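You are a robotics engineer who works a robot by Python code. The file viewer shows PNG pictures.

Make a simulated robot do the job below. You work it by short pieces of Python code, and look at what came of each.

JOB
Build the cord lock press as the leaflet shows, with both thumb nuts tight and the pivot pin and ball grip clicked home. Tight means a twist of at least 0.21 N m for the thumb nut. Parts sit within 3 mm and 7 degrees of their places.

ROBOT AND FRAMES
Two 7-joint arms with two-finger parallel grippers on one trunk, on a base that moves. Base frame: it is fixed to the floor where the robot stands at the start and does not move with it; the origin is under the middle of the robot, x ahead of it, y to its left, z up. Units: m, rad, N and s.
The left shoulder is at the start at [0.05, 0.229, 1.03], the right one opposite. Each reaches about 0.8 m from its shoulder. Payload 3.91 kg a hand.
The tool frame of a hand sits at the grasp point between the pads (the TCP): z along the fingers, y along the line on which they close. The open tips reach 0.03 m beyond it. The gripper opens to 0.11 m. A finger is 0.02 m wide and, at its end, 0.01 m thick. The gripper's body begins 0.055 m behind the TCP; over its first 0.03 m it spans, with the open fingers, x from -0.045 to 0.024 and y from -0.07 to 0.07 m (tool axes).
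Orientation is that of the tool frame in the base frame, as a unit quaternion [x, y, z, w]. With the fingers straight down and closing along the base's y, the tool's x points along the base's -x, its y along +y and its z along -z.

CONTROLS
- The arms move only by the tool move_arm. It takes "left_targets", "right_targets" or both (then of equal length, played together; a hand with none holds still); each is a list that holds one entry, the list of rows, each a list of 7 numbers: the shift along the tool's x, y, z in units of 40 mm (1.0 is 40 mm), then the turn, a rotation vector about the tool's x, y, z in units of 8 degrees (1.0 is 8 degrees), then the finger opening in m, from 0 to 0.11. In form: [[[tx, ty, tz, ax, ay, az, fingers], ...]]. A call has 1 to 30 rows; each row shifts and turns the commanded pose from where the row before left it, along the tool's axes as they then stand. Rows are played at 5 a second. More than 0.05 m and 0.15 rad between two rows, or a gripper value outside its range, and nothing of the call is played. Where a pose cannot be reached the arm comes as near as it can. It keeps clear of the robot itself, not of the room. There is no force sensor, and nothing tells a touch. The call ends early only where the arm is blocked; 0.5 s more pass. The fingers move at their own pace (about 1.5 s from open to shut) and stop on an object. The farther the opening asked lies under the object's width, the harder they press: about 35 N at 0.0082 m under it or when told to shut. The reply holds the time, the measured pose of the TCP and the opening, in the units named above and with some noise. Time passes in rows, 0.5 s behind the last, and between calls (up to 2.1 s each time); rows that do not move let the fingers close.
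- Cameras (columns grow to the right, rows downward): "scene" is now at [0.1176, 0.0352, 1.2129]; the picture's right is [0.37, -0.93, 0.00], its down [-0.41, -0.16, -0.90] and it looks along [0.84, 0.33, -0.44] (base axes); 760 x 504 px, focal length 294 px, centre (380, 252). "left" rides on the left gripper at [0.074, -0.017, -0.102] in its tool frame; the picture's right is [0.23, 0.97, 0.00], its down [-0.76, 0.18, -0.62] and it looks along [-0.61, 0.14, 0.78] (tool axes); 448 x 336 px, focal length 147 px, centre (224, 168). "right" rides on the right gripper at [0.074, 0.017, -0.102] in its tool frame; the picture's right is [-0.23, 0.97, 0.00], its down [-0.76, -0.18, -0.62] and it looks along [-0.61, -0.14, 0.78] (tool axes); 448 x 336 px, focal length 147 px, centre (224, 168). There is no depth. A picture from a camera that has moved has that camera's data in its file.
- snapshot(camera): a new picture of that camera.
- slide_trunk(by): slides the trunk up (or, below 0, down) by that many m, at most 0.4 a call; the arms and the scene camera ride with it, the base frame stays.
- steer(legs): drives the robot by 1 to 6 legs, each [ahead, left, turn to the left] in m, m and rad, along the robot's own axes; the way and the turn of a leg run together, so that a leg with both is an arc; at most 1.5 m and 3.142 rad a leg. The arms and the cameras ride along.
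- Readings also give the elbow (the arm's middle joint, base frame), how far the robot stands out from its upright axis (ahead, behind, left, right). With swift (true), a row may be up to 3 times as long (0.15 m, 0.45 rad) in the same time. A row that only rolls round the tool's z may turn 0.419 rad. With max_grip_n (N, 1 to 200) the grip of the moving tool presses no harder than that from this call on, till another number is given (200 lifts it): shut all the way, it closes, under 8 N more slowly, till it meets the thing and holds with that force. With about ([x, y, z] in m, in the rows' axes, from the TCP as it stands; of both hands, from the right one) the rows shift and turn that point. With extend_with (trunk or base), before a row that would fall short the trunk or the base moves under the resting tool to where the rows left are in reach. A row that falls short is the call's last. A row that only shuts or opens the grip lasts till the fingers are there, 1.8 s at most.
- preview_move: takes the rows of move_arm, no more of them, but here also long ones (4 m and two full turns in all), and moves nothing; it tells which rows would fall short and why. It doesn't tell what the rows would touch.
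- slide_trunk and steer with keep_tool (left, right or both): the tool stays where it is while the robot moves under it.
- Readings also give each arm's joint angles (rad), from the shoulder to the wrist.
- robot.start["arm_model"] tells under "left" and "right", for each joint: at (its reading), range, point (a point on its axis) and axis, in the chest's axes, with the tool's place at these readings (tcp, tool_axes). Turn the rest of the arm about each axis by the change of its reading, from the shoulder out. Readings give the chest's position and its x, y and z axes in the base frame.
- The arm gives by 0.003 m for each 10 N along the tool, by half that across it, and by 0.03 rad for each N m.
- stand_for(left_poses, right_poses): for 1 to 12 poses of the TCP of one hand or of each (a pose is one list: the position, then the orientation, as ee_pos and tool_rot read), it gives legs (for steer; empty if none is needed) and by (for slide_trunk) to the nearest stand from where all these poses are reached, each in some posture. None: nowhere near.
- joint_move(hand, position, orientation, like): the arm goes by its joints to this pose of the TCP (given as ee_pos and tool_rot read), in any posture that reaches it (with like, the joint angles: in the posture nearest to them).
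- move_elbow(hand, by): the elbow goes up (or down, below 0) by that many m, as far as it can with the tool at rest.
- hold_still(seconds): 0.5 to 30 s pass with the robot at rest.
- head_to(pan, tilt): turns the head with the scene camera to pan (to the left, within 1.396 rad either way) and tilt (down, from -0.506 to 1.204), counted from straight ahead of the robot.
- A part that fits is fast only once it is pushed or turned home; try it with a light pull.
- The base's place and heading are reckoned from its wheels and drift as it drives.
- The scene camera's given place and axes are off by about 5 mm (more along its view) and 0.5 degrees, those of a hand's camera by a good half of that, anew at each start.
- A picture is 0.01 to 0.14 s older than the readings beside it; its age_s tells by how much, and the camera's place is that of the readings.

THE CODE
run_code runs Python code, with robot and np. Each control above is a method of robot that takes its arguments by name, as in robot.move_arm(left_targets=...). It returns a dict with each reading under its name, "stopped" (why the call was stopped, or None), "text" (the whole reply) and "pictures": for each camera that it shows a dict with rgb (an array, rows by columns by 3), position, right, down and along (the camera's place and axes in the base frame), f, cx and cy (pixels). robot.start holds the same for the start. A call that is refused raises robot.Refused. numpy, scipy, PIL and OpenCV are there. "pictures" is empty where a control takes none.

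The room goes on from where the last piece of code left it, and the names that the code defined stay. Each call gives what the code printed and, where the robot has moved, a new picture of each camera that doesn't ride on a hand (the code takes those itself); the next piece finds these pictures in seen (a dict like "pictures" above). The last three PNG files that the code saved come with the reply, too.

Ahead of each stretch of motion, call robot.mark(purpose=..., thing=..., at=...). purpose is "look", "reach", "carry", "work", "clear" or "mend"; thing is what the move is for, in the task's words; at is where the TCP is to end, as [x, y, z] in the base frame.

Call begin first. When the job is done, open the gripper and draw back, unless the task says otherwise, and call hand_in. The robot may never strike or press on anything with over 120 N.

Request:
begin()

```text
The code runs in /workdir/runs/start0.
clock: 0.0
left_ee_pos: [0.4055, 0.3455, 1.1473]
left_tool_rot: [0.001, 1.0, 0.0, 0.0]
left_width: 0.11
left_joint angles: [-0.269, 2.4, 0.599, 1.447, 2.356, -1.808, 0.346]
left_elbow: [0.1278, 0.4317, 1.2547]
right_ee_pos: [0.4112, -0.0688, 1.1701]
right_tool_rot: [0.0, 1.0, 0.0, 0.001]
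right_width: 0.1102
right_joint angles: [2.255, 0.307, -1.48, 1.274, -0.984, 2.011, -2.009]
right_elbow: [0.2821, -0.3072, 1.2221]
trunk travel left (down, up): [-0.25, 0.253]
robot x, y, heading: [0.0033, -0.0004, -0.001]
stands out: [0.456, 0.295, 0.502, 0.368]
chest position: [0.0011, 0.0004, 1.031]
chest axes: [[1.0, 0.0, 0.0], [0.0, 1.0, 0.0], [0.0, 0.0, 1.0]]
head pan, tilt: [0.379, 0.452]
at 0 s; pictures: scene
```

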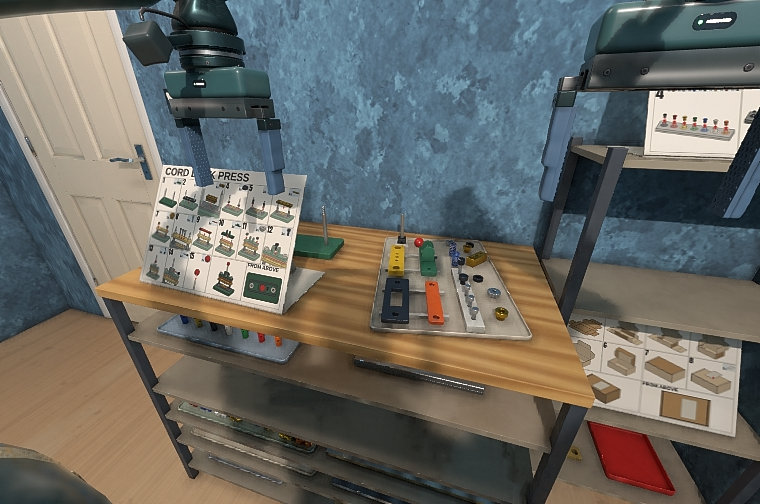

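```python
import os, json
from PIL import Image
print(os.getcwd())
s=robot.start
for k,v in s.items():
    if k!='pictures': print(k, v if k!='text' else '')
for k,v in s['pictures'].items():
    print(k,{a:b for a,b in v.items() if a!='rgb'})
def save(p,name,scale=1,box=None):
    im=Image.fromarray(np.asarray(p['rgb']).astype(np.uint8))
    if box: im=im.crop(box)
    if scale!=1: im=im.resize((int(im.width*scale),int(im.height*scale)),Image.LANCZOS)
    im.save(name)
l=robot.snapshot(camera='left'); r=robot.snapshot(camera='right')
print(l.keys(), l['text'])
save(l['pictures']['left'],'l.png',2); save(r['pictures']['right'],'r.png',2)
save(s['pictures']['scene'],'s.png',5,(130,150,330,325))
```

```text
/workdir/runs/start0
stopped None
text 
clock 0.0
left_ee_pos [0.4055, 0.3455, 1.1473]
left_tool_rot [0.001, 1.0, 0.0, 0.0]
left_width 0.11
left_joint angles [-0.269, 2.4, 0.599, 1.447, 2.356, -1.808, 0.346]
left_elbow [0.1278, 0.4317, 1.2547]
right_ee_pos [0.4112, -0.0688, 1.1701]
right_tool_rot [0.0, 1.0, 0.0, 0.001]
right_width 0.1102
right_joint angles [2.255, 0.307, -1.48, 1.274, -0.984, 2.011, -2.009]
right_elbow [0.2821, -0.3072, 1.2221]
trunk travel left (down, up) [-0.25, 0.253]
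robot x, y, heading [0.0033, -0.0004, -0.001]
stands out [0.456, 0.295, 0.502, 0.368]
chest position [0.0011, 0.0004, 1.031]
chest axes [[1.0, 0.0, 0.0], [0.0, 1.0, 0.0], [0.0, 0.0, 1.0]]
head pan, tilt [0.379, 0.452]
arm_model {'left': {'at': [-0.26808, 2.39948, 0.59935, 1.44688, 2.35567, -1.80834, 0.34575], 'range': [[-1.15192, 2.96706], [-0.40143, 2.56563], [-2.56563, 2.56563], [0.03491, 2.51327], [-2.86234, 2.86234], [-2.00713, 2.00713], [-3.00197, 3.00197]], 'point': [[0.05, 0.1646, 0.0], [0.05, 0.229, 0.0], [0.0682, 0.2919, 0.0661], [0.1285, 0.4302, 0.2233], [0.2179, 0.4131, 0.2596], [0.4045, 0.3459, 0.3077], [0.4045, 0.3459, 0.2527]], 'axis': [[0.0, -1.0, 0.0], [0.9643, 0.0, -0.2649], [-0.1952, -0.6759, -0.7107], [0.3961, 0.6085, -0.6876], [-0.9145, 0.329, -0.2356], [-0.3386, -0.9409, 0.0], [-0.0003, 0.0001, 1.0]], 'slides': [False, False, False, False, False, False, False], 'tcp': [0.4045, 0.3459, 0.1177], 'tool_axes': [[-1.0, -0.0003, -0.0003], [-0.0003, 1.0, -0.0001], [0.0003, -0.0001, -1.0]]}, 'right': {'at': [2.25549, 0.307, -1.48021, 1.27426, -0.98489, 2.00992, -2.00887], 'range': [[-1.15192, 2.96706], [-0.40143, 2.56563], [-2.56563, 2.56563], [0.03491, 2.51327], [-2.86234, 2.86234], [-2.00713, 2.00713], [-3.00197, 3.00197]], 'point': [[0.05, -0.1646, 0.0], [0.05, -0.229, 0.0], [0.1187, -0.2571, 0.0561], [0.2824, -0.3037, 0.1921], [0.3324, -0.2363, 0.2429], [0.4107, -0.0691, 0.3297], [0.4107, -0.0691, 0.2747]], 'axis': [[0.0, -1.0, 0.0], [0.6324, 0.0, -0.7746], [0.7384, -0.3022, 0.6028], [-0.651, -0.0863, 0.7542], [0.384, 0.8196, 0.4252], [-0.9056, 0.4242, 0.0001], [-0.0001, 0.0001, -1.0]], 'slides': [False, False, False, False, False, False, False], 'tcp': [0.4107, -0.0691, 0.1397], 'tool_axes': [[-1.0, 0.0, 0.0001], [0.0, 1.0, 0.0001], [-0.0001, 0.0001, -1.0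]]}}
scene {'position': array([0.1176, 0.0352, 1.2129]), 'right': array([ 0.3703, -0.9289,  0.    ]), 'down': array([-0.4056, -0.1617, -0.8996]), 'along': array([ 0.8356,  0.3332, -0.4367]), 'f': 294.3, 'cx': 380.0, 'cy': 252.0, 'age_s': 0.101}
right {'position': array([ 0.3373, -0.052 ,  1.273 ]), 'right': array([ 2.268e-01,  9.739e-01, -8.000e-04]), 'down': array([ 0.7615, -0.1768,  0.6235]), 'along': array([ 0.6073, -0.142 , -0.7818]), 'f': 146.7, 'cx': 224.0, 'cy': 168.0, 'age_s': 0.097}
left {'position': array([0.3306, 0.3276, 1.2492]), 'right': array([-2.272e-01,  9.739e-01,  5.000e-04]), 'down': array([0.762 , 0.1776, 0.6227]), 'along': array([ 0.6064,  0.1418, -0.7824]), 'f': 146.7, 'cx': 224.0, 'cy': 168.0, 'age_s': 0.078}
dict_keys(['stopped', 'text', 'taken', 'pictures']) taken
at 0 s; pictures: l.png, r.png, s.png
```

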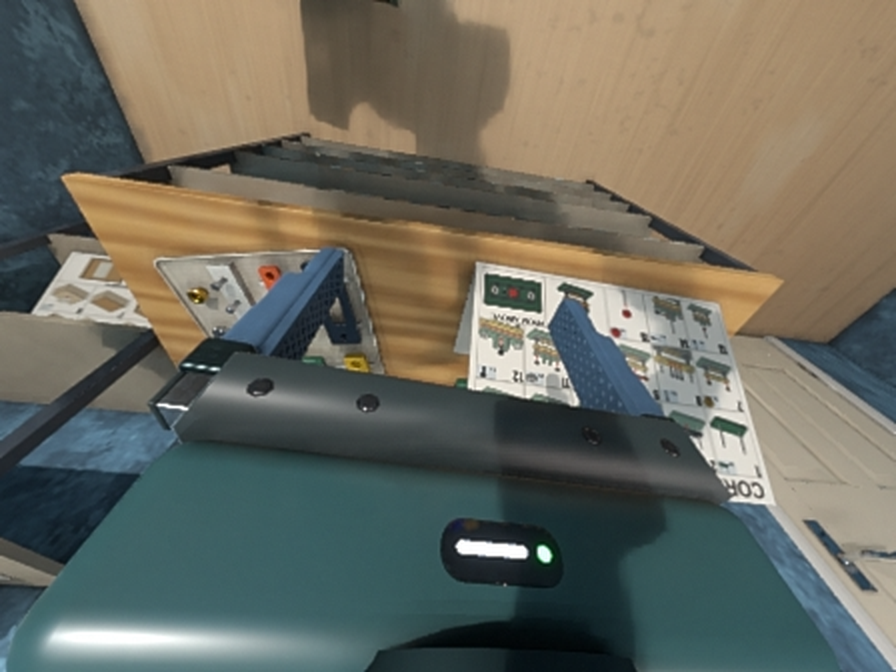

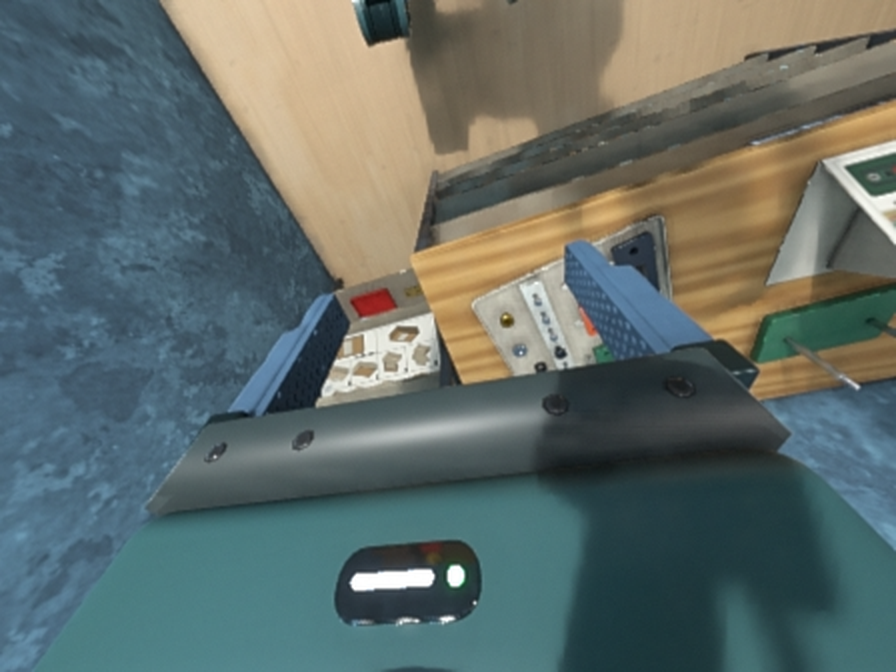

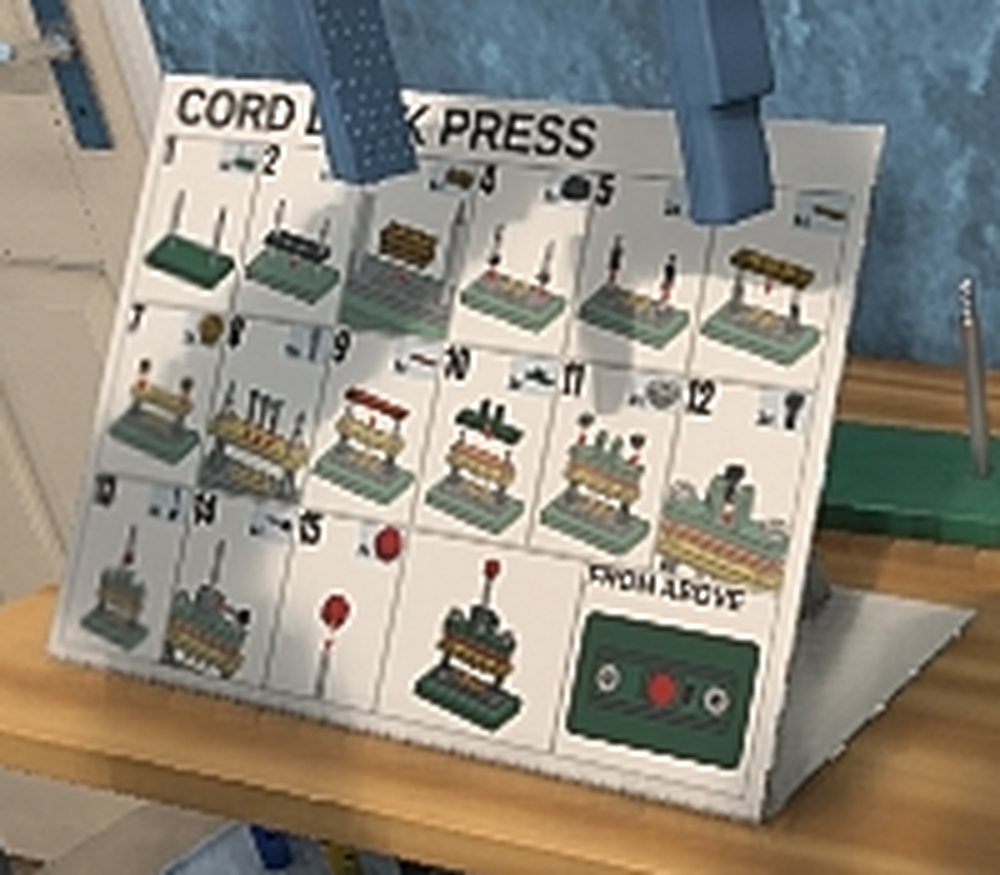

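```python
import cv2, pickle
from scipy.spatial.transform import Rotation as Rot
def snap(cam,n=4):
    ps=[robot.snapshot(camera=cam)['pictures'][cam] for _ in range(n)]
    p=dict(ps[0]); p['rgb']=np.mean([q['rgb'].astype(float) for q in ps],0)
    for k in ['position','right','down','along']:
        p[k]=np.mean([q[k] for q in ps],0)
    p['std']=np.std([q['rgb'].astype(float) for q in ps],0).mean()
    p['pstd']=np.std([q['position'] for q in ps],0)
    return p
def ray(p,u,v):
    d=p['right']*(u-p['cx'])/p['f']+p['down']*(v-p['cy'])/p['f']+p['along']
    return np.array(p['position']),d/np.linalg.norm(d)
def onz(p,u,v,z):
    o,d=ray(p,u,v); return o+d*(z-o[2])/d[2]
def proj(p,X):
    X=np.asarray(X,float)-p['position']
    return np.stack([p['cx']+p['f']*(X@p['right'])/(X@p['along']),p['cy']+p['f']*(X@p['down'])/(X@p['along'])],-1)
def tri(*obs):
    A=np.zeros((3,3));b=np.zeros(3)
    for p,u,v in obs:
        o,d=ray(p,u,v);M=np.eye(3)-np.outer(d,d);A+=M;b+=M@o
    X=np.linalg.solve(A,b)
    return X,[np.round(proj(p,X)-[u,v],1) for p,u,v in obs]
S0=snap('scene',8);L0=snap('left',8);R0=snap('right',8)
print(S0['std'],L0['std'],R0['std'],S0['pstd'],L0['pstd'])
save(S0,'s.png',6,(360,190,540,345))
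save(S0,'s2.png',6,(135,160,315,320))
print(tri((S0,594,399),(L0,31,88),(R0,205,127)))
print(tri((S0,502,313),(L0,99,148),(R0,253,160)))
print(tri((S0,281,314),(L0,238,131),(R0,411,80)))
print(tri((S0,324,206),(R0,428,193)))
print(tri((S0,97,286),(L0,391,139)))
```

```text
0.7104171162425712 4.001466876918016 2.797546543681805 [1.38777878e-17 0.00000000e+00 0.00000000e+00] [0.00000000e+00 5.55111512e-17 0.00000000e+00]
(array([ 0.51834667, -0.15465245,  0.81416726]), [array([0.4, 2.8]), array([-1.9, -1.2]), array([1.2, 1.5])])
(array([ 0.66851742, -0.01776302,  0.83089232]), [array([0.3, 1.2]), array([-0.5,  0.5]), array([0.5, 0. ])])
(array([0.50706203, 0.41424713, 0.8248283 ]), [array([ 0.5, -0.5]), array([ 0.3, -0.2]), array([-0.3, -0.1])])
(array([0.81884863, 0.48854539, 0.96285001]), [array([-0.1, -0.2]), array([-0.4, -0.1])])
(array([0.42189753, 0.88659746, 0.83232975]), [array([-0.4, -0. ]), array([-0.3,  0.1])])
at 0 s; pictures: s.png, s2.png
```

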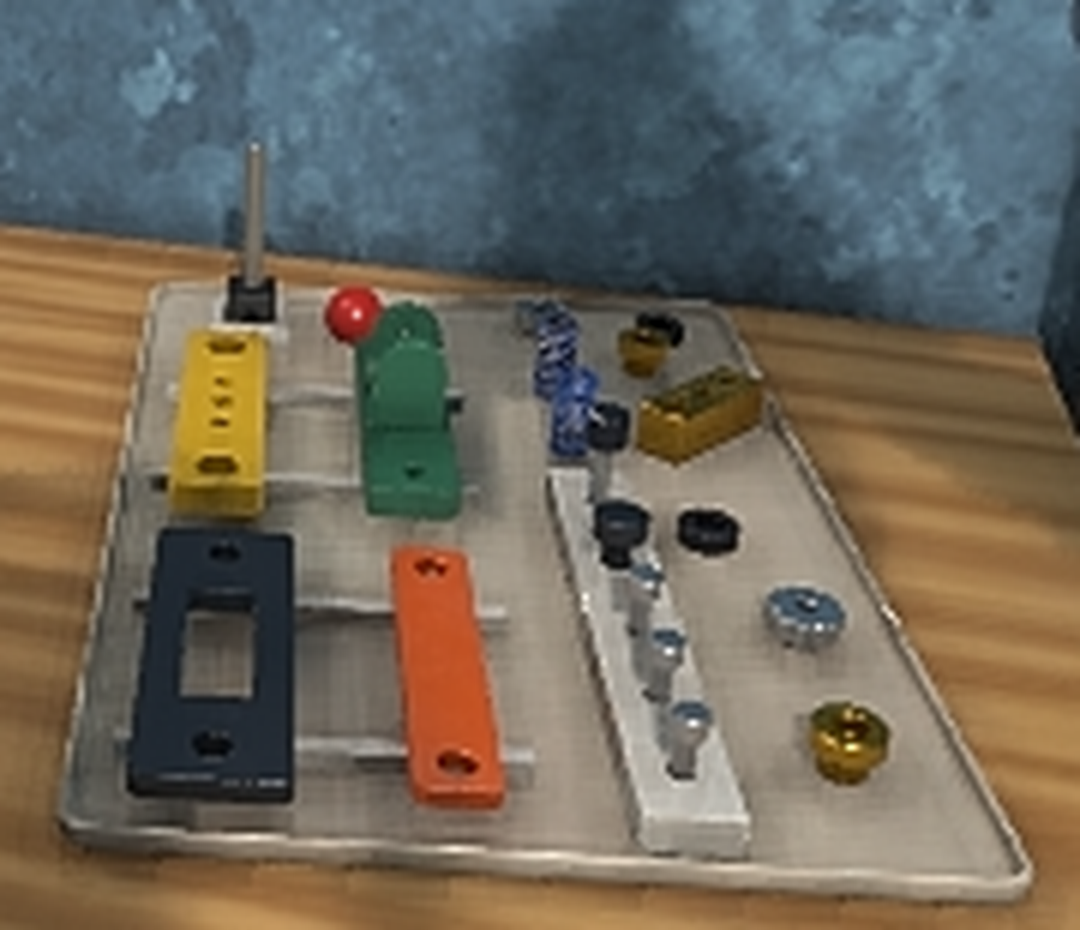

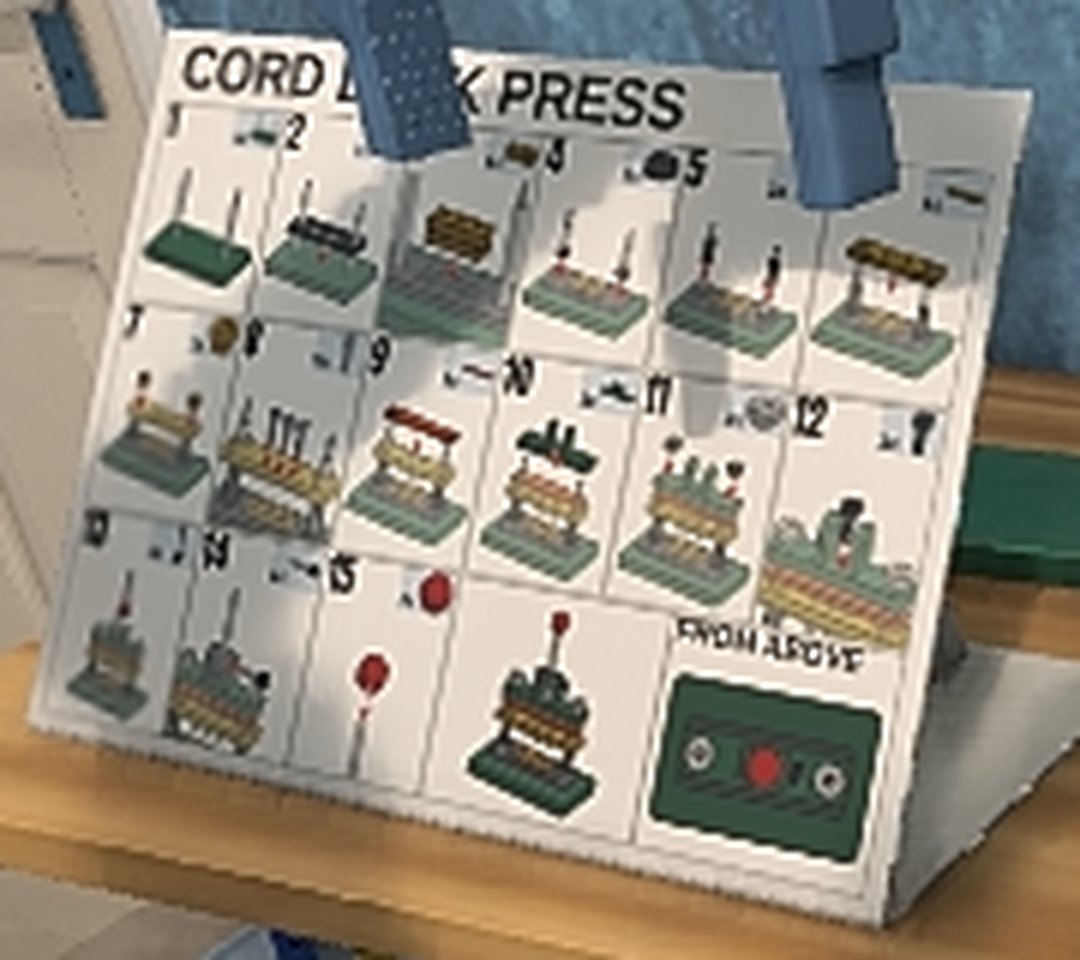

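```python
def ortho(p,z,x0,x1,y0,y1,res=0.001,grid=0.05):
    xs=np.arange(x1,x0,-res); ys=np.arange(y1,y0,-res)
    X,Y=np.meshgrid(xs,ys,indexing='ij')
    uv=proj(p,np.stack([X,Y,np.full_like(X,z)],-1)).astype(np.float32)
    im=cv2.remap(np.asarray(p['rgb'],np.float32),uv[...,0]-OFF,uv[...,1]-OFF,cv2.INTER_CUBIC)
    im=np.ascontiguousarray(np.clip(im,0,255).astype(np.uint8))
    if grid:
        for x in np.arange(np.ceil(x0/grid)*grid,x1,grid):
            r=int(round((x1-x)/res)); cv2.line(im,(0,r),(12,r),(255,255,0),1); cv2.putText(im,'%.3f'%x,(14,r+4),0,0.4,(255,255,0),1)
            for y in np.arange(np.ceil(y0/grid)*grid,y1,grid):
                c=int(round((y1-y)/res)); cv2.drawMarker(im,(c,r),(255,255,0),cv2.MARKER_CROSS,5,1)
        for y in np.arange(np.ceil(y0/grid)*grid,y1,grid):
            c=int(round((y1-y)/res)); cv2.putText(im,'%.3f'%y,(c-18,12),0,0.4,(255,255,0),1)
    return im
OFF=0.5
Image.fromarray(ortho(S0,0.822,0.35,1.05,-0.25,0.95,0.001,0.1)).save('o.png')
for n,uv in dict(trayFL=(370,330),trayFR=(532,338),trayBL=(386,239),trayBR=(481,241),tabBR=(533,247),tabFR=(594,399),tabFL=(97,286),baseFR=(331,260),baseBR=(343,246),leafFR=(281,314),leafFL=(140,281),leafBack=(324,272)).items():
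    print(n,onz(S0,*uv,0.822).round(3))
print(tri((S0,163,165),(L0,386,252)))
print(robot.start['text'])
```

```text
trayFL [0.532 0.222 0.822]
trayFR [ 0.625 -0.073  0.822]
trayBL [0.966 0.352 0.822]
trayBR [1.066 0.055 0.822]
tabBR [ 1.078 -0.101  0.822]
tabFR [ 0.516 -0.151  0.822]
tabFL [0.43  0.908 0.822]
baseFR [0.764 0.445 0.822]
baseBR [0.863 0.459 0.822]
leafFR [0.508 0.417 0.822]
leafFL [0.485 0.835 0.822]
leafBack [0.697 0.427 0.822]
(array([0.64110148, 0.84891723, 1.08191899]), [array([1. , 0.1]), array([ 1.1, -0. ])])
clock: 0.0
left_ee_pos: [0.4055, 0.3455, 1.1473]
left_tool_rot: [0.001, 1.0, 0.0, 0.0]
left_width: 0.11
left_joint angles: [-0.269, 2.4, 0.599, 1.447, 2.356, -1.808, 0.346]
left_elbow: [0.1278, 0.4317, 1.2547]
right_ee_pos: [0.4112, -0.0688, 1.1701]
right_tool_rot: [0.0, 1.0, 0.0, 0.001]
right_width: 0.1102
right_joint angles: [2.255, 0.307, -1.48, 1.274, -0.984, 2.011, -2.009]
right_elbow: [0.2821, -0.3072, 1.2221]
trunk travel left (down, up): [-0.25, 0.253]
robot x, y, heading: [0.0033, -0.0004, -0.001]
stands out: [0.456, 0.295, 0.502, 0.368]
chest position: [0.0011, 0.0004, 1.031]
chest axes: [[1.0, 0.0, 0.0], [0.0, 1.0, 0.0], [0.0, 0.0, 1.0]]
head pan, tilt: [0.379, 0.452]
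at 0 s; pictures: o.png
```

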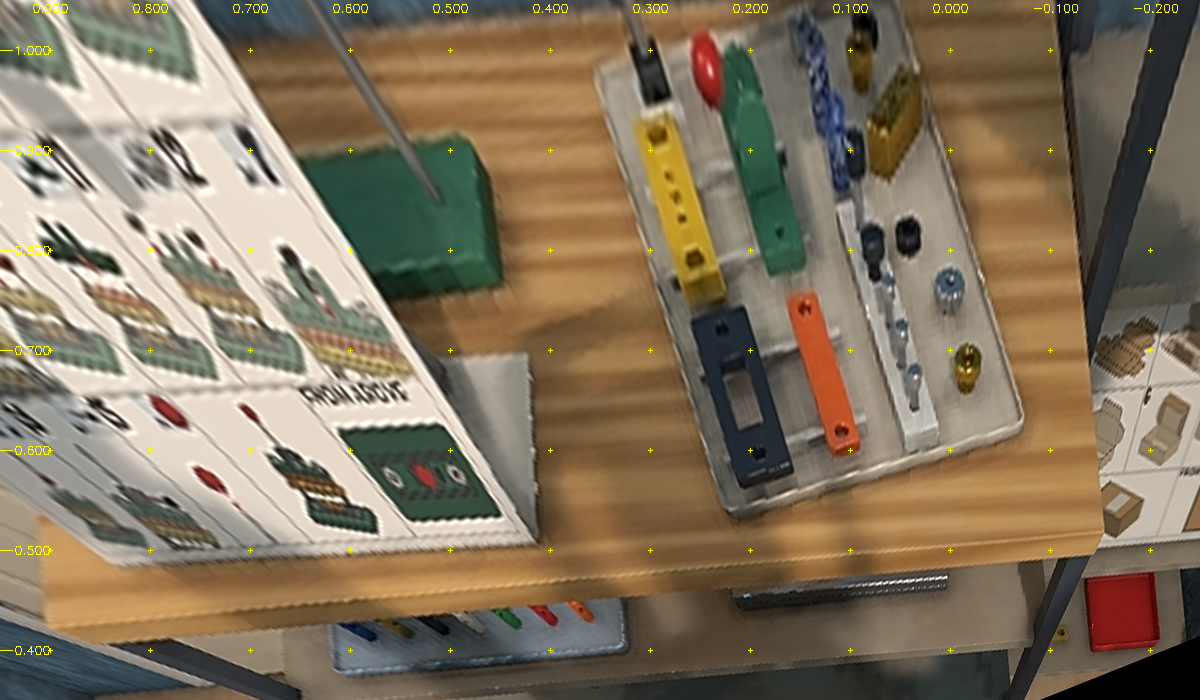

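```python
print(onz(R0,190,20,0.05),onz(R0,178,0,0.05),onz(R0,255,1,0.1),onz(L0,192,1,0.05))
print('leg bottom', onz(S0,191,476,0), onz(R0,217,86,0), onz(L0,152,67,0), onz(L0,295,90,0))
print(tri((R0,217,86),(L0,152,67)))
print(tri((S0,191,477),(L0,295,90)))
def Rdown(yaw=0,tilt=0,roll=0):
    # fingers down, closing along y when yaw=0; tilt>0 points the fingers forward (heading yaw); roll about tool z
    R=Rot.from_euler('z',yaw,degrees=True)*Rot.from_euler('y',180-tilt,degrees=True)*Rot.from_euler('z',roll,degrees=True)
    return R
def pose(p,R): return list(map(float,p))+list(map(float,R.as_quat()))
for nm,kw in dict(
  L_base=dict(left_poses=[pose([0.82,0.55,0.86],Rdown(5)),pose([0.82,0.55,1.02],Rdown(5))]),
  R_base=dict(right_poses=[pose([0.82,0.55,0.86],Rdown(5)),pose([0.82,0.55,1.02],Rdown(5))]),
  R_far=dict(right_poses=[pose([0.98,0.1,0.85],Rdown(15))]),
  L_far=dict(left_poses=[pose([0.98,0.1,0.85],Rdown(15))]),
  L_far45=dict(left_poses=[pose([0.98,0.1,0.85],Rdown(15,45))]),
  R_far45=dict(right_poses=[pose([0.98,0.1,0.85],Rdown(15,45))]),
  ).items():
    try:
        print(nm,robot.stand_for(**kw)['text'])
    except Exception as e: print(nm,'ERR',e)
save(R0,'r.png',5,(150,0,300,100))
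```

```text
[ 0.15218837 -0.21616287  0.05      ] [ 0.06263445 -0.2522743   0.05      ] [0.1708755  0.15642787 0.1       ] [0.1605479  0.10823252 0.05      ]
leg bottom [0.43026333 0.90767797 0.        ] [ 0.52969789 -0.15296618  0.        ] [ 0.52992507 -0.1451823   0.        ] [0.43303439 0.90966768 0.        ]
(array([ 0.53385482, -0.15502701, -0.02602825]), [array([0. , 0.1]), array([-0., -0.])])
(array([ 0.43441672,  0.92099452, -0.02336807]), [array([ 0.2, -0.1]), array([ 0.1, -0. ])])
L_base legs: [[0.15, 0.3, 0.0], [0.0, 0.0, -1.047]]
by: 0.1
R_base legs: [[0.15, 0.45, 0.0], [0.0, 0.0, 1.047]]
by: 0.1
R_far legs: None
by: None
L_far legs: None
by: None
L_far45 legs: [[0.15, 0.0, 0.0], [0.0, 0.0, -1.047]]
by: 0.0
R_far45 legs: [[0.15, 0.075, 0.0], [0.0, 0.0, 1.047]]
by: 0.0
at 0 s; pictures: scene, r.png
```

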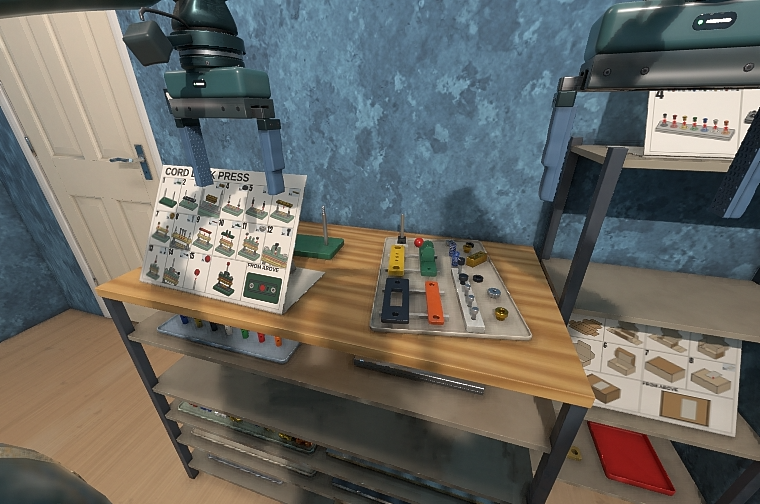

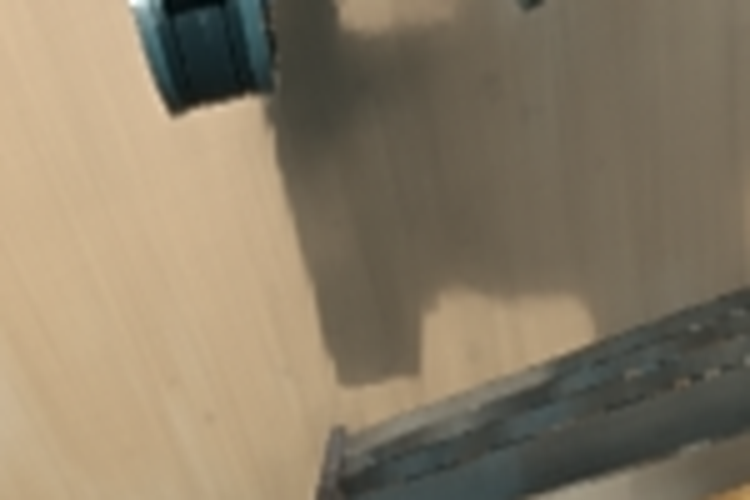

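```python
robot.mark(purpose='look',thing='room between the robot and the table')
r=robot.head_to(pan=0.379,tilt=1.15)
print(r['text'])
S1=snap('scene',3)
Image.fromarray(ortho(S1,0.05,-0.3,0.7,-0.5,0.7,0.0015,0.1)).save('o.png')
```

```text
clock: 1.5
left_ee_pos: [0.4055, 0.3455, 1.1473]
left_tool_rot: [0.001, 1.0, 0.0, 0.0]
left_width: 0.11
left_joint angles: [-0.269, 2.4, 0.599, 1.447, 2.356, -1.808, 0.346]
left_elbow: [0.1278, 0.4317, 1.2547]
right_ee_pos: [0.4112, -0.0688, 1.1701]
right_tool_rot: [0.0, 1.0, 0.0, 0.001]
right_width: 0.1102
right_joint angles: [2.255, 0.307, -1.48, 1.274, -0.984, 2.011, -2.009]
right_elbow: [0.2821, -0.3072, 1.2221]
trunk travel left (down, up): [-0.25, 0.253]
robot x, y, heading: [0.0033, -0.0004, -0.001]
stands out: [0.456, 0.295, 0.502, 0.368]
chest position: [0.0011, 0.0004, 1.031]
chest axes: [[1.0, 0.0, 0.0], [0.0, 1.0, 0.0], [0.0, 0.0, 1.0]]
head pan, tilt: [0.379, 1.148]
at 1 s; pictures: scene, o.png
```

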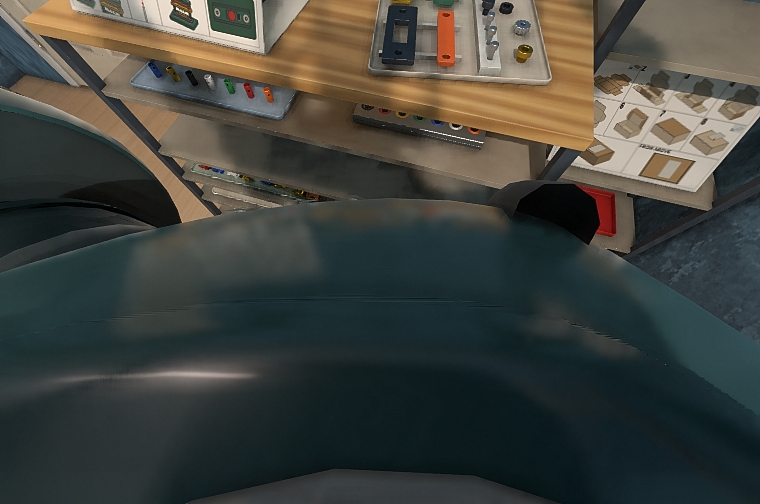

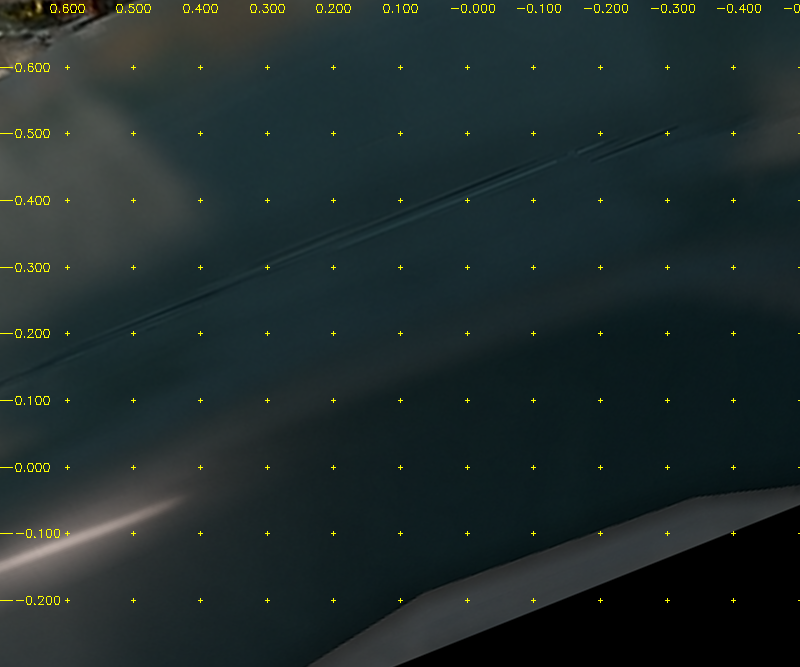

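```python
print({k:v for k,v in S1.items() if k!='rgb'})
print(tri((S1,555,205),(R0,190,8)))
for x in [0.7,0.75,0.8,0.85,0.9,0.95]:
    for nm,kw in dict(L=dict(left_poses=[pose([x,0.3,0.86],Rdown(0))]),
                      both=dict(left_poses=[pose([x,0.45,0.86],Rdown(0))],right_poses=[pose([x,0.05,0.86],Rdown(0))])).items():
        print(x,nm,robot.stand_for(**kw)['text'].replace('\n',' '))
```

```text
{'position': array([0.086 , 0.0226, 1.1562]), 'right': array([ 0.3703, -0.9289,  0.    ]), 'down': array([-0.8475, -0.3379, -0.4093]), 'along': array([ 0.3802,  0.1516, -0.9124]), 'f': 294.3, 'cx': 380.0, 'cy': 252.0, 'age_s': 0.1, 'std': np.float64(0.5548283574314743), 'pstd': array([1.38777878e-17, 0.00000000e+00, 0.00000000e+00])}
(array([ 0.27701804, -0.08059603,  0.93460648]), [array([14.2,  5.8]), array([7.9, 0.8])])
0.7 L legs: [[0.15, 0.0, 0.0], [0.0, 0.0, -0.262]] by: 0.0
0.7 both legs: [[0.15, 0.225, 0.0]] by: 0.0
0.75 L legs: [[0.15, 0.075, 0.0], [0.0, 0.0, -0.262]] by: 0.0
0.75 both legs: [[0.15, 0.225, 0.0]] by: 0.0
0.8 L legs: [[0.15, 0.075, 0.0], [0.0, 0.0, -0.524]] by: 0.0
0.8 both legs: None by: None
0.85 L legs: [[0.15, 0.15, 0.0], [0.0, 0.0, -1.047]] by: 0.0
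0.85 both legs: None by: None
0.9 L legs: [[0.15, 0.15, 0.0], [0.0, 0.0, -1.047]] by: 0.0
0.9 both legs: None by: None
0.95 L legs: [[0.15, 0.225, 0.0], [0.0, 0.0, -1.047]] by: 0.0
0.95 both legs: None by: None
at 1 s; pictures: scene
```

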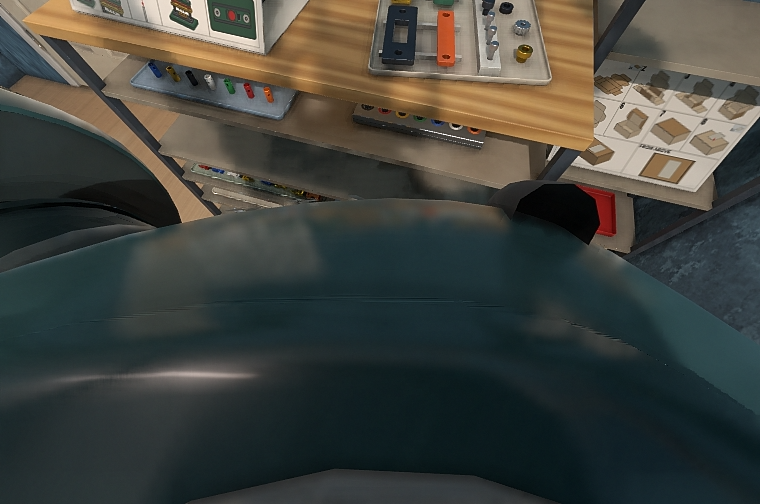

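```python
print(tri((L0,192,1),(R0,256,1)))
for p,yaw in [([-1.0,0.3,0.86],180),([0.2,1.5,0.86],90),([0.9,-0.5,0.86],0),([0.9,0.9,0.86],0),([0.9,1.3,0.86],0),([0.98,0.3,0.86],0),([0.96,0.0,0.86],0),([0.98,-0.1,0.86],0),([1.0,0.1,0.86],0)]:
    print(p,robot.stand_for(left_poses=[pose(p,Rdown(yaw))])['text'].replace('\n',' '),'|',robot.stand_for(right_poses=[pose(p,Rdown(yaw))])['text'].replace('\n',' '))
AM=robot.start['arm_model']
def _rot(ax,a):
    K=np.array([[0,-ax[2],ax[1]],[ax[2],0,-ax[0]],[-ax[1],ax[0],0]])
    return np.eye(3)+np.sin(a)*K+(1-np.cos(a))*K@K
MOD={h:dict(at=np.array(AM[h]['at']),rng=np.array(AM[h]['range']),pt=np.array(AM[h]['point']),ax=np.array(AM[h]['axis'])/np.linalg.norm(AM[h]['axis'],axis=1)[:,None],tcp=np.array(AM[h]['tcp']),R=Rot.from_matrix(np.array(AM[h]['tool_axes']).T).as_matrix()) for h in AM}
def fk(h,q):
    m=MOD[h];R=np.eye(3);t=np.zeros(3);P=[];A=[]
    for i in range(7):
        P.append(R@m['pt'][i]+t);A.append(R@m['ax'][i])
        Ri=_rot(m['ax'][i],q[i]-m['at'][i]);ti=m['pt'][i]-Ri@m['pt'][i]
        t=R@ti+t;R=R@Ri
    return R@m['tcp']+t,R@m['R'],np.array(P),np.array(A)
for h in ['left','right']:
    p,R,P,A=fk(h,np.zeros(7));print(h,p.round(3));print(P.round(4));print(A.round(3));print(R.round(2))
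save(L0,'l.png',6,(150,0,300,80))
```

```text
(array([0.18700643, 0.1396159 , 0.22129141]), [array([-0.1,  0.7]), array([-0. , -0.6])])
[-1.0, 0.3, 0.86] legs: [[-0.525, 0.3, 0.0], [0.0, 0.0, 0.524]] by: 0.0 | legs: [[-0.6, 0.375, 0.0]] by: 0.1
[0.2, 1.5, 0.86] legs: [[0.0, 0.825, 0.0]] by: 0.0 | legs: [[0.0, 1.2, 0.0], [0.0, 0.0, 0.524]] by: 0.0
[0.9, -0.5, 0.86] legs: [[0.375, -0.45, 0.0], [0.0, 0.0, -0.262]] by: 0.0 | legs: [[0.3, -0.375, 0.0], [0.0, 0.0, 0.524]] by: 0.0
[0.9, 0.9, 0.86] legs: [[0.3, 1.2, 0.0], [0.0, 0.0, -1.571]] by: 0.0 | legs: [[0.3, 1.2, 0.0], [0.0, 0.0, 0.524]] by: 0.0
[0.9, 1.3, 0.86] legs: [[0.3, 1.2, 0.0], [0.0, 0.0, -0.524]] by: 0.0 | legs: [[0.225, 1.2, 0.0], [0.0, 0.0, 1.047]] by: 0.0
[0.98, 0.3, 0.86] legs: None by: None | legs: None by: None
[0.96, 0.0, 0.86] legs: [[0.375, -0.45, 0.0], [0.0, 0.0, -0.524]] by: 0.0 | legs: [[0.3, -0.375, 0.0], [0.0, 0.0, 1.571]] by: 0.0
[0.98, -0.1, 0.86] legs: [[0.375, -0.45, 0.0], [0.0, 0.0, -0.524]] by: 0.0 | legs: [[0.375, -0.45, 0.0], [0.0, 0.0, 1.571]] by: 0.0
[1.0, 0.1, 0.86] legs: None by: None | legs: None by: None
left [ 0.05   0.229 -0.8  ]
[[ 0.05    0.1646  0.    ]
 [ 0.05    0.229   0.    ]
 [ 0.05    0.229  -0.093 ]
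 [ 0.07    0.229  -0.31  ]
 [ 0.0501  0.2289 -0.4059]
 [ 0.0501  0.2288 -0.61  ]
 [ 0.0501  0.2288 -0.665 ]]
[[ 0. -1.  0.]
 [ 1.  0. -0.]
 [ 0.  0.  1.]
 [-0. -1.  0.]
 [ 0.  0.  1.]
 [-0. -1.  0.]
 [-0.  0.  1.]]
[[-1.  0.  0.]
 [ 0.  1. -0.]
 [-0. -0. -1.]]
right [ 0.05  -0.229 -0.8  ]
[[ 0.05   -0.1646  0.    ]
 [ 0.05   -0.229   0.    ]
 [ 0.05   -0.229  -0.093 ]
 [ 0.07   -0.229  -0.31  ]
 [ 0.05   -0.229  -0.406 ]
 [ 0.0499 -0.229  -0.61  ]
 [ 0.0499 -0.229  -0.665 ]]
[[ 0. -1.  0.]
 [-1.  0.  0.]
 [-0. -0. -1.]
 [-0. -1. -0.]
 [-0.  0. -1.]
 [-0. -1.  0.]
 [-0. -0. -1.]]
[[-1.  0. -0.]
 [ 0.  1. -0.]
 [ 0. -0. -1.]]
at 1 s; pictures: scene, l.png
```

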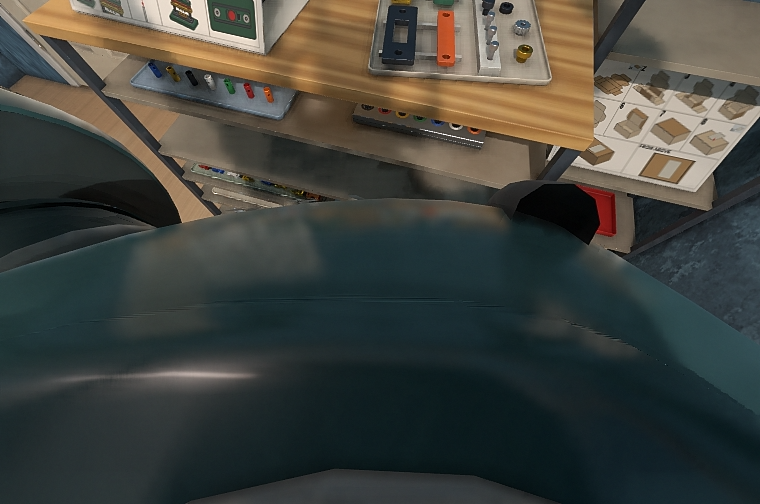

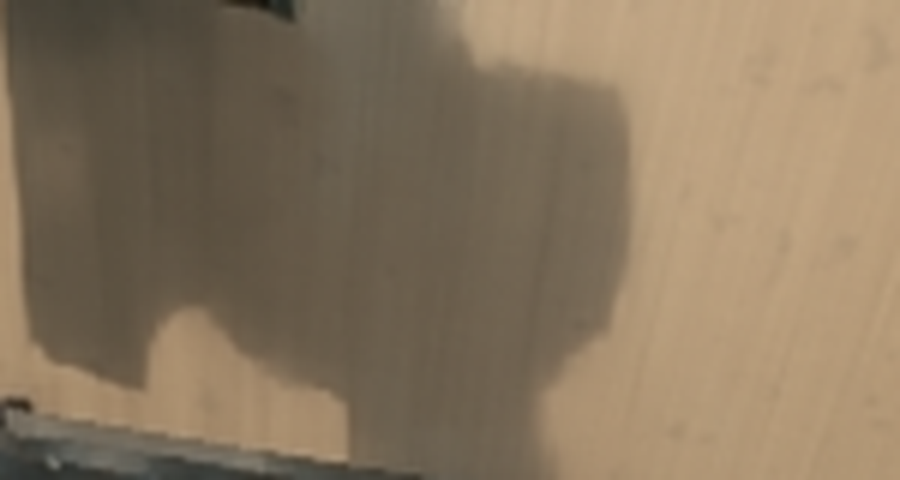

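```python
from scipy.spatial.transform import Slerp
from scipy.interpolate import PchipInterpolator
LAST=r
CMD={h:[np.array(LAST[h+'_ee_pos']),Rot.from_quat(LAST[h+'_tool_rot'])] for h in ['left','right']}
CMD['left'][1]=Rdown(0);CMD['right'][1]=Rdown(0)
GR={'left':0.11,'right':0.11}
def path(p0,R0_,w0,wps,v=0.2,om=0.6,blend=0.03,acc=0.5,n=None):
    """wps: list of (p,R,w[,vmax]); returns sampled list of (p,R,w) at 5 Hz with rounded corners"""
    P=[np.array(p0,float)];Rs=[R0_];W=[w0];V=[]
    for w in wps:
        P.append(np.array(w[0],float) if w[0] is not None else P[-1]);Rs.append(w[1] if w[1] is not None else Rs[-1]);W.append(w[2] if len(w)>2 and w[2] is not None else W[-1]);V.append(w[3] if len(w)>3 else v)
    Ls=[max(np.linalg.norm(P[i+1]-P[i]),(Rs[i].inv()*Rs[i+1]).magnitude()*v/om,1e-5) for i in range(len(V))]
    S=np.r_[0,np.cumsum(Ls)]
    def lin(s):
        i=min(max(np.searchsorted(S,s,side='right')-1,0),len(Ls)-1);f=min(max((s-S[i])/Ls[i],0),1)
        return P[i]+(P[i+1]-P[i])*f,Rs[i]*Rot.from_rotvec((Rs[i].inv()*Rs[i+1]).as_rotvec()*f),W[i]+(W[i+1]-W[i])*f
    def at(s):
        for i in range(1,len(Ls)):
            b=min(blend,Ls[i-1]*0.45,Ls[i]*0.45)
            if abs(s-S[i])<b:
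                t=(s-S[i]+b)/(2*b);a=lin(S[i]-b+t*b);c=lin(S[i]+t*b)
                return a[0]+(c[0]-a[0])*t,a[1]*Rot.from_rotvec((a[1].inv()*c[1]).as_rotvec()*t),lin(s)[2]
        return lin(s)
    ss=np.linspace(0,S[-1],600);ds=ss[1]
    vm=np.array([V[min(np.searchsorted(S,s,side='right')-1,len(V)-1)] for s in ss]);vm[0]=vm[-1]=min(0.02,vm[0],vm[-1])
    for i in range(1,600): vm[i]=min(vm[i],np.sqrt(vm[i-1]**2+2*acc*ds))
    for i in range(598,-1,-1): vm[i]=min(vm[i],np.sqrt(vm[i+1]**2+2*acc*ds))
    T=np.r_[0,np.cumsum(2*ds/(vm[1:]+vm[:-1]))]
    if n is None: n=max(1,int(np.ceil(T[-1]/0.2)))
    return [at(np.interp(T[-1]*k/n,T,ss)) for k in range(1,n+1)]
def torows(p,R,sam):
    rows=[]
    for q,Q,w in sam:
        rows.append([float(x) for x in list(R.inv().apply(q-p)/0.04)+list((R.inv()*Q).as_rotvec()/np.radians(8))+[min(max(w,0),0.11)]]);p,R=q,Q
    return rows
def prev(h,wps,**k):
    sam=path(*CMD[h],GR[h],wps,**k);rows=torows(*CMD[h],sam)
    if len(rows)>30:
        sam=path(*CMD[h],GR[h],wps,**{**k,'n':30});rows=torows(*CMD[h],sam)
    return robot.preview_move(**{h+'_targets':[rows]})
x=prev('right',[([0.25,-0.33,1.1],Rdown(90),0.11)]);print(x)
x=prev('right',[([0.25,-0.33,1.1],Rdown(0),0.11)]);print(x['text'])
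x=prev('right',[([0.25,-0.33,1.0],Rdown(45),0.11)]);print(x['text'])
x=prev('left',[([0.85,0.33,1.0],Rdown(0),0.11)]);print(x['text'])
```

```text
{'stopped': None, 'text': 'right hand would fall short: row 10, 11, 12, 13, 14, 15 (row 10: joint 6, 7 at its end (1 is at the shoulder); short by 0.015 m and 0.07 rad; another posture of the arm reaches the last pose; with extend_with the robot looks for a place from which the rows are in reach)', 'right hand would fall short': 'row 10, 11, 12, 13, 14, 15 (row 10: joint 6, 7 at its end (1 is at the shoulder); short by 0.015 m and 0.07 rad; another posture of the arm reaches the last pose; with extend_with the robot looks for a place from which the rows are in reach)', 'pictures': {}}
right hand would fall short: row 9, 10 (row 9: joint 1, 6 at its end (1 is at the shoulder); short by 0.006 m and 0.0 rad; another posture of the arm reaches the last pose; with extend_with the robot looks for a place from which the rows are in reach)
every row is in reach
left hand would fall short: row 6, 7, 8, 9, 10, 11, 12, 13, 14 (row 6: joint 2, 6 at its end (1 is at the shoulder); short by 0.036 m and 0.0 rad; no clear posture reaches the last pose from here; it does with the base 0.3 m ahead and 0.0 to the left; with extend_with the robot looks for a place from which the rows are in reach)
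at 1 s; pictures: scene
```

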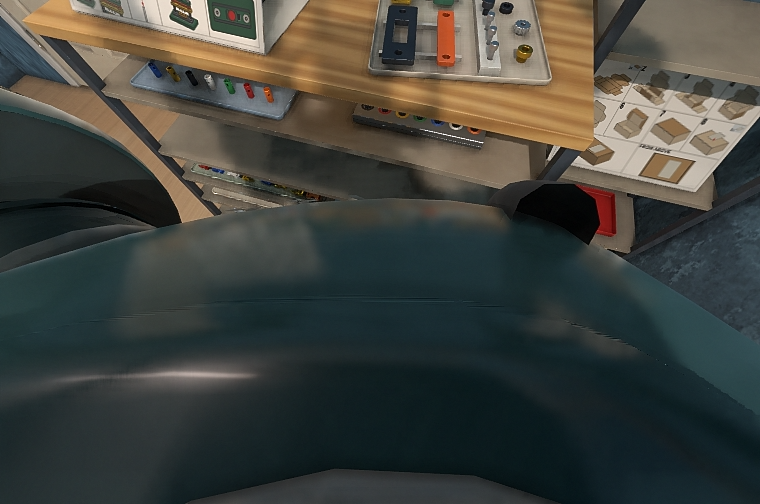

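```python
def wrap(a): return (a+np.pi)%(2*np.pi)-np.pi
def ik_all(h,p,R,npsi=72):
    """p,R (matrix) in chest frame; returns list of (q, elbow, psi)"""
    sg=1 if h=='left' else -1
    S=np.array([0.05,0.229*sg,0]);Wc=p-0.19*R[:,2];d=Wc-S;D=np.linalg.norm(d)
    l1=np.hypot(0.31,0.02);l2=np.hypot(0.3,0.02)
    if D>l1+l2-1e-4 or D<0.1: return []
    bend=np.arccos((D*D-l1*l1-l2*l2)/(2*l1*l2)); q4=bend+np.arctan2(0.02,0.31)+np.arctan2(0.02,0.3)
    if q4>2.513: return []
    e0=np.array([0.02,0,-0.31]);R4=_rot(np.array([0,-1.,0]),q4);w0=e0+R4@np.array([-0.02,0,-0.3])
    u0=w0/D;v0=e0-u0*(e0@u0);v0/=np.linalg.norm(v0);B0=np.c_[u0,v0,np.cross(u0,v0)]
    u=d/D;up=np.array([0,0,1.])-u*u[2];up/=np.linalg.norm(up);out=np.cross(up,u)*sg
    res=[]
    for psi in np.linspace(-np.pi,np.pi,npsi,endpoint=False):
        v=up*np.cos(psi)+out*np.sin(psi);Rs=np.c_[u,v,np.cross(u,v)]@B0.T
        a,b,c=Rot.from_matrix(Rs).as_euler('YXZ')
        Rw=(Rs@R4).T@R@np.diag([-1,1,-1.])
        d5,d6,d7=Rot.from_matrix(Rw).as_euler('ZYZ')
        for (aa,bb,cc) in [(a,b,c),(a+np.pi,np.pi-b,c+np.pi)]:
            q1=wrap(-aa);q2=wrap(bb*sg);q3=wrap(cc*sg)
            for (x,y,z) in [(d5,d6,d7),(d5+np.pi,-d6,d7+np.pi)]:
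                q=np.array([q1,q2,q3,q4,wrap(x*sg),-y,wrap(z*sg)])
                m=np.minimum(q-MOD[h]['rng'][:,0],MOD[h]['rng'][:,1]-q).min()
                if m>0: res.append((q,S+Rs@e0,psi,m))
    return res
for h in ['left','right']:
    p,R,P,A=fk(h,MOD[h]['at']);res=ik_all(h,p,R,360)
    b=min(res,key=lambda x:np.abs(x[0]-MOD[h]['at']).sum());print(h,b[0].round(2),MOD[h]['at'].round(2),np.degrees(b[2]))
LF=np.array([[0.508,0.415,0.822],[0.485,0.835,0.822],[0.641,0.849,1.082],[0.664,0.428,1.082]])
uu,vv=np.meshgrid(np.linspace(0,1,22),np.linspace(0,1,12))
LFP=(LF[0]*((1-uu)*(1-vv))[...,None]+LF[1]*(uu*(1-vv))[...,None]+LF[2]*(uu*vv)[...,None]+LF[3]*((1-uu)*vv)[...,None]).reshape(-1,3)
def segd(a,b,P):
    t=np.clip((P-a)@(b-a)/((b-a)@(b-a)),0,1);return np.linalg.norm(P-a-t[:,None]*(b-a),axis=1).min()
def analyse(h,stand,p,R,verbose=True):
    x,y,hd,z=stand;Rb=Rot.from_euler('z',hd,degrees=True).as_matrix();c=np.array([x,y,z])
    res=ik_all(h,Rb.T@(np.array(p)-c),Rb.T@R.as_matrix(),36)
    S=c+Rb@np.array([0.05,0.229*(1 if h=='left' else -1),0]);Wc=np.array(p)-0.19*R.as_matrix()[:,2]
    out={}
    for q,e,psi,m in res:
        E=c+Rb@e;cl=min(segd(S,E,LFP),segd(E,Wc,LFP))
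        if cl>0.075 and m>0.05: out.setdefault(('F' if q[1]>np.pi/2 else 'N')+('+' if q[5]>0 else '-'),[]).append((int(round(np.degrees(psi))),round(q[6],1)))
    return 'D=%.3f '%np.linalg.norm(Wc-S)+' '.join('%s psi[%d..%d]n%d q7[%.1f..%.1f]'%(k,v[0][0],v[-1][0],len(v),v[0][1],v[-1][1]) for k,v in out.items())
T=dict(baseC=([0.82,0.55,0.875],Rdown(97)),baseC2=([0.82,0.55,0.875],Rdown(-83)),postFar=([0.81,0.62,1.02],Rdown(40)),postFarLow=([0.81,0.62,0.88],Rdown(40)),
 dark=([0.645,0.2,0.865],Rdown(17)),bush=([0.665,-0.01,0.855],Rdown(0)),die=([0.89,0.05,0.855],Rdown(-30)),nut=([0.99,0.14,0.855],Rdown(0)),nut20=([0.99,0.14,0.855],Rdown(-5,20)),lever=([0.93,0.29,0.9],Rdown(17)))
for h,st in [('right',(0.2,0.33,55,1.15)),('left',(0.19,0.2,-55,1.15))]:
    print(h,st)
    for k,(p,R) in T.items(): print('  ',k,analyse(h,st,p,R))
```

```text
left [-0.27  2.4   0.6   1.45  2.36 -1.81  0.35] [-0.27  2.4   0.6   1.45  2.36 -1.81  0.35] 63.0
right [ 2.26  0.31 -1.49  1.27 -0.98  2.01 -2.01] [ 2.26  0.31 -1.48  1.27 -0.98  2.01 -2.01] 79.00000000000003
right (0.2, 0.33, 55, 1.15)
   baseC D=0.516 N- psi[-40..140]n11 q7[-1.5..-0.6] N+ psi[-40..140]n11 q7[1.6..2.5]
   baseC2 D=0.516 N- psi[-40..140]n11 q7[1.6..2.5] N+ psi[-40..140]n11 q7[-1.5..-0.6]
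   postFar D=0.551 N- psi[-110..120]n16 q7[-0.4..0.5] N+ psi[-110..120]n16 q7[2.7..-2.6]
   postFarLow D=0.553 N- psi[50..80]n4 q7[0.5..0.6] N+ psi[50..80]n4 q7[-2.6..-2.6]
   dark D=0.251 N- psi[-70..120]n10 q7[-1.9..0.6] N+ psi[-70..120]n9 q7[1.3..-2.6] F- psi[0..100]n11 q7[2.7..0.7] F+ psi[10..100]n10 q7[-1.7..-2.4]
   bush D=0.368 N- psi[-130..130]n15 q7[-1.6..-0.0] N+ psi[-130..-20]n12 q7[1.6..1.5] F- psi[-50..40]n9 q7[-1.9..0.3] F+ psi[-50..40]n8 q7[1.3..-2.9]
   die D=0.521 N- psi[-150..150]n20 q7[-0.2..0.5] N+ psi[-140..150]n19 q7[2.9..-2.7] F- psi[-30..140]n15 q7[-0.3..0.5] F+ psi[-30..140]n15 q7[2.9..-2.6]
   nut D=0.592 N- psi[-180..170]n29 q7[-0.2..-0.1] N+ psi[-160..-30]n14 q7[2.9..2.8]
   nut20 D=0.531 N- psi[-180..170]n28 q7[-0.1..0.0] N+ psi[-150..150]n23 q7[2.8..-2.9] F- psi[-20..80]n9 q7[-0.6..0.6] F+ psi[-20..80]n9 q7[2.6..-2.5]
   lever D=0.520 N- psi[-70..140]n13 q7[-0.8..0.2] N+ psi[-70..140]n13 q7[2.3..-2.9] F+ psi[-10..70]n6 q7[2.8..-2.7] F- psi[20..70]n6 q7[0.1..0.4]
left (0.19, 0.2, -55, 1.15)
   baseC D=0.496 N- psi[-140..-20]n13 q7[0.7..0.8] N+ psi[-140..-10]n14 q7[-2.5..-2.2] F- psi[-40..40]n6 q7[0.6..1.7] F+ psi[-40..40]n9 q7[-2.6..-1.5]
   baseC2 D=0.496 N- psi[-140..-20]n13 q7[-2.5..-2.3] N+ psi[-140..-10]n14 q7[0.7..1.0] F- psi[-40..40]n6 q7[-2.6..-1.5] F+ psi[-40..40]n9 q7[0.6..1.7]
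   postFar D=0.525 N- psi[-110..-30]n9 q7[-0.6..-0.3] N+ psi[-110..-30]n9 q7[2.6..2.8] F- psi[-70..110]n16 q7[-0.6..0.6] F+ psi[-70..110]n16 q7[2.6..-2.5]
   postFarLow D=0.527 N- psi[-90..-20]n8 q7[-0.6..-0.2] N+ psi[-90..-20]n8 q7[2.5..2.9] F- psi[-50..30]n6 q7[-0.5..0.4] F+ psi[-50..30]n6 q7[2.6..-2.8]
   dark D=0.272 N- psi[-60..-40]n3 q7[-0.7..-0.8] N+ psi[-60..-40]n3 q7[2.4..2.4] F- psi[20..70]n6 q7[2.1..2.0] F+ psi[20..70]n6 q7[-1.0..-1.2]
   bush D=0.410 N- psi[60..130]n8 q7[1.8..1.6] N+ psi[60..130]n8 q7[-1.3..-1.6]
   die D=0.550 N- psi[-180..170]n28 q7[-0.1..0.0] N+ psi[-160..150]n24 q7[2.9..-2.9]
   nut D=0.612 
   nut20 D=0.551 N- psi[-180..170]n29 q7[0.2..0.3] N+ psi[-130..150]n22 q7[2.9..-2.7]
   lever D=0.527 N- psi[-140..-20]n13 q7[-0.1..0.0] N+ psi[-120..-50]n8 q7[2.9..2.9] F- psi[-20..70]n7 q7[0.0..0.9] F+ psi[0..70]n8 q7[-2.8..-2.3]
at 1 s; pictures: none, as the robot has not moved
```

```python
robot.mark(purpose='look',thing='leaflet')
r=robot.head_to(pan=0.05,tilt=0.45)
r=robot.steer(legs=[[0.15,0.60,0.0]])
print(r['text'])
S2=snap('scene',8);R2=snap('right',6);L2=snap('left',6)
save(R2,'r.png',2)
```

```text
clock: 8.6
left_ee_pos: [0.5545, 0.9405, 1.1479]
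left_tool_rot: [0.001, 1.0, 0.0, 0.0]
left_width: 0.11
left_joint angles: [-0.269, 2.4, 0.599, 1.447, 2.356, -1.808, 0.346]
left_elbow: [0.2787, 1.0261, 1.2518]
right_ee_pos: [0.5596, 0.525, 1.1699]
right_tool_rot: [0.001, 1.0, 0.0, 0.001]
right_width: 0.1102
right_joint angles: [2.255, 0.307, -1.48, 1.274, -0.984, 2.011, -2.009]
right_elbow: [0.4299, 0.2891, 1.222]
trunk travel left (down, up): [-0.25, 0.253]
robot x, y, heading: [0.1531, 0.5953, -0.003]
stands out: [0.456, 0.295, 0.502, 0.368]
chest position: [0.151, 0.5957, 1.0298]
chest axes: [[1.0, -0.0012, 0.0], [0.0012, 1.0, -0.0003], [0.0, 0.0003, 1.0]]
head pan, tilt: [0.049, 0.449]
at 9 s; pictures: scene, r.png
```

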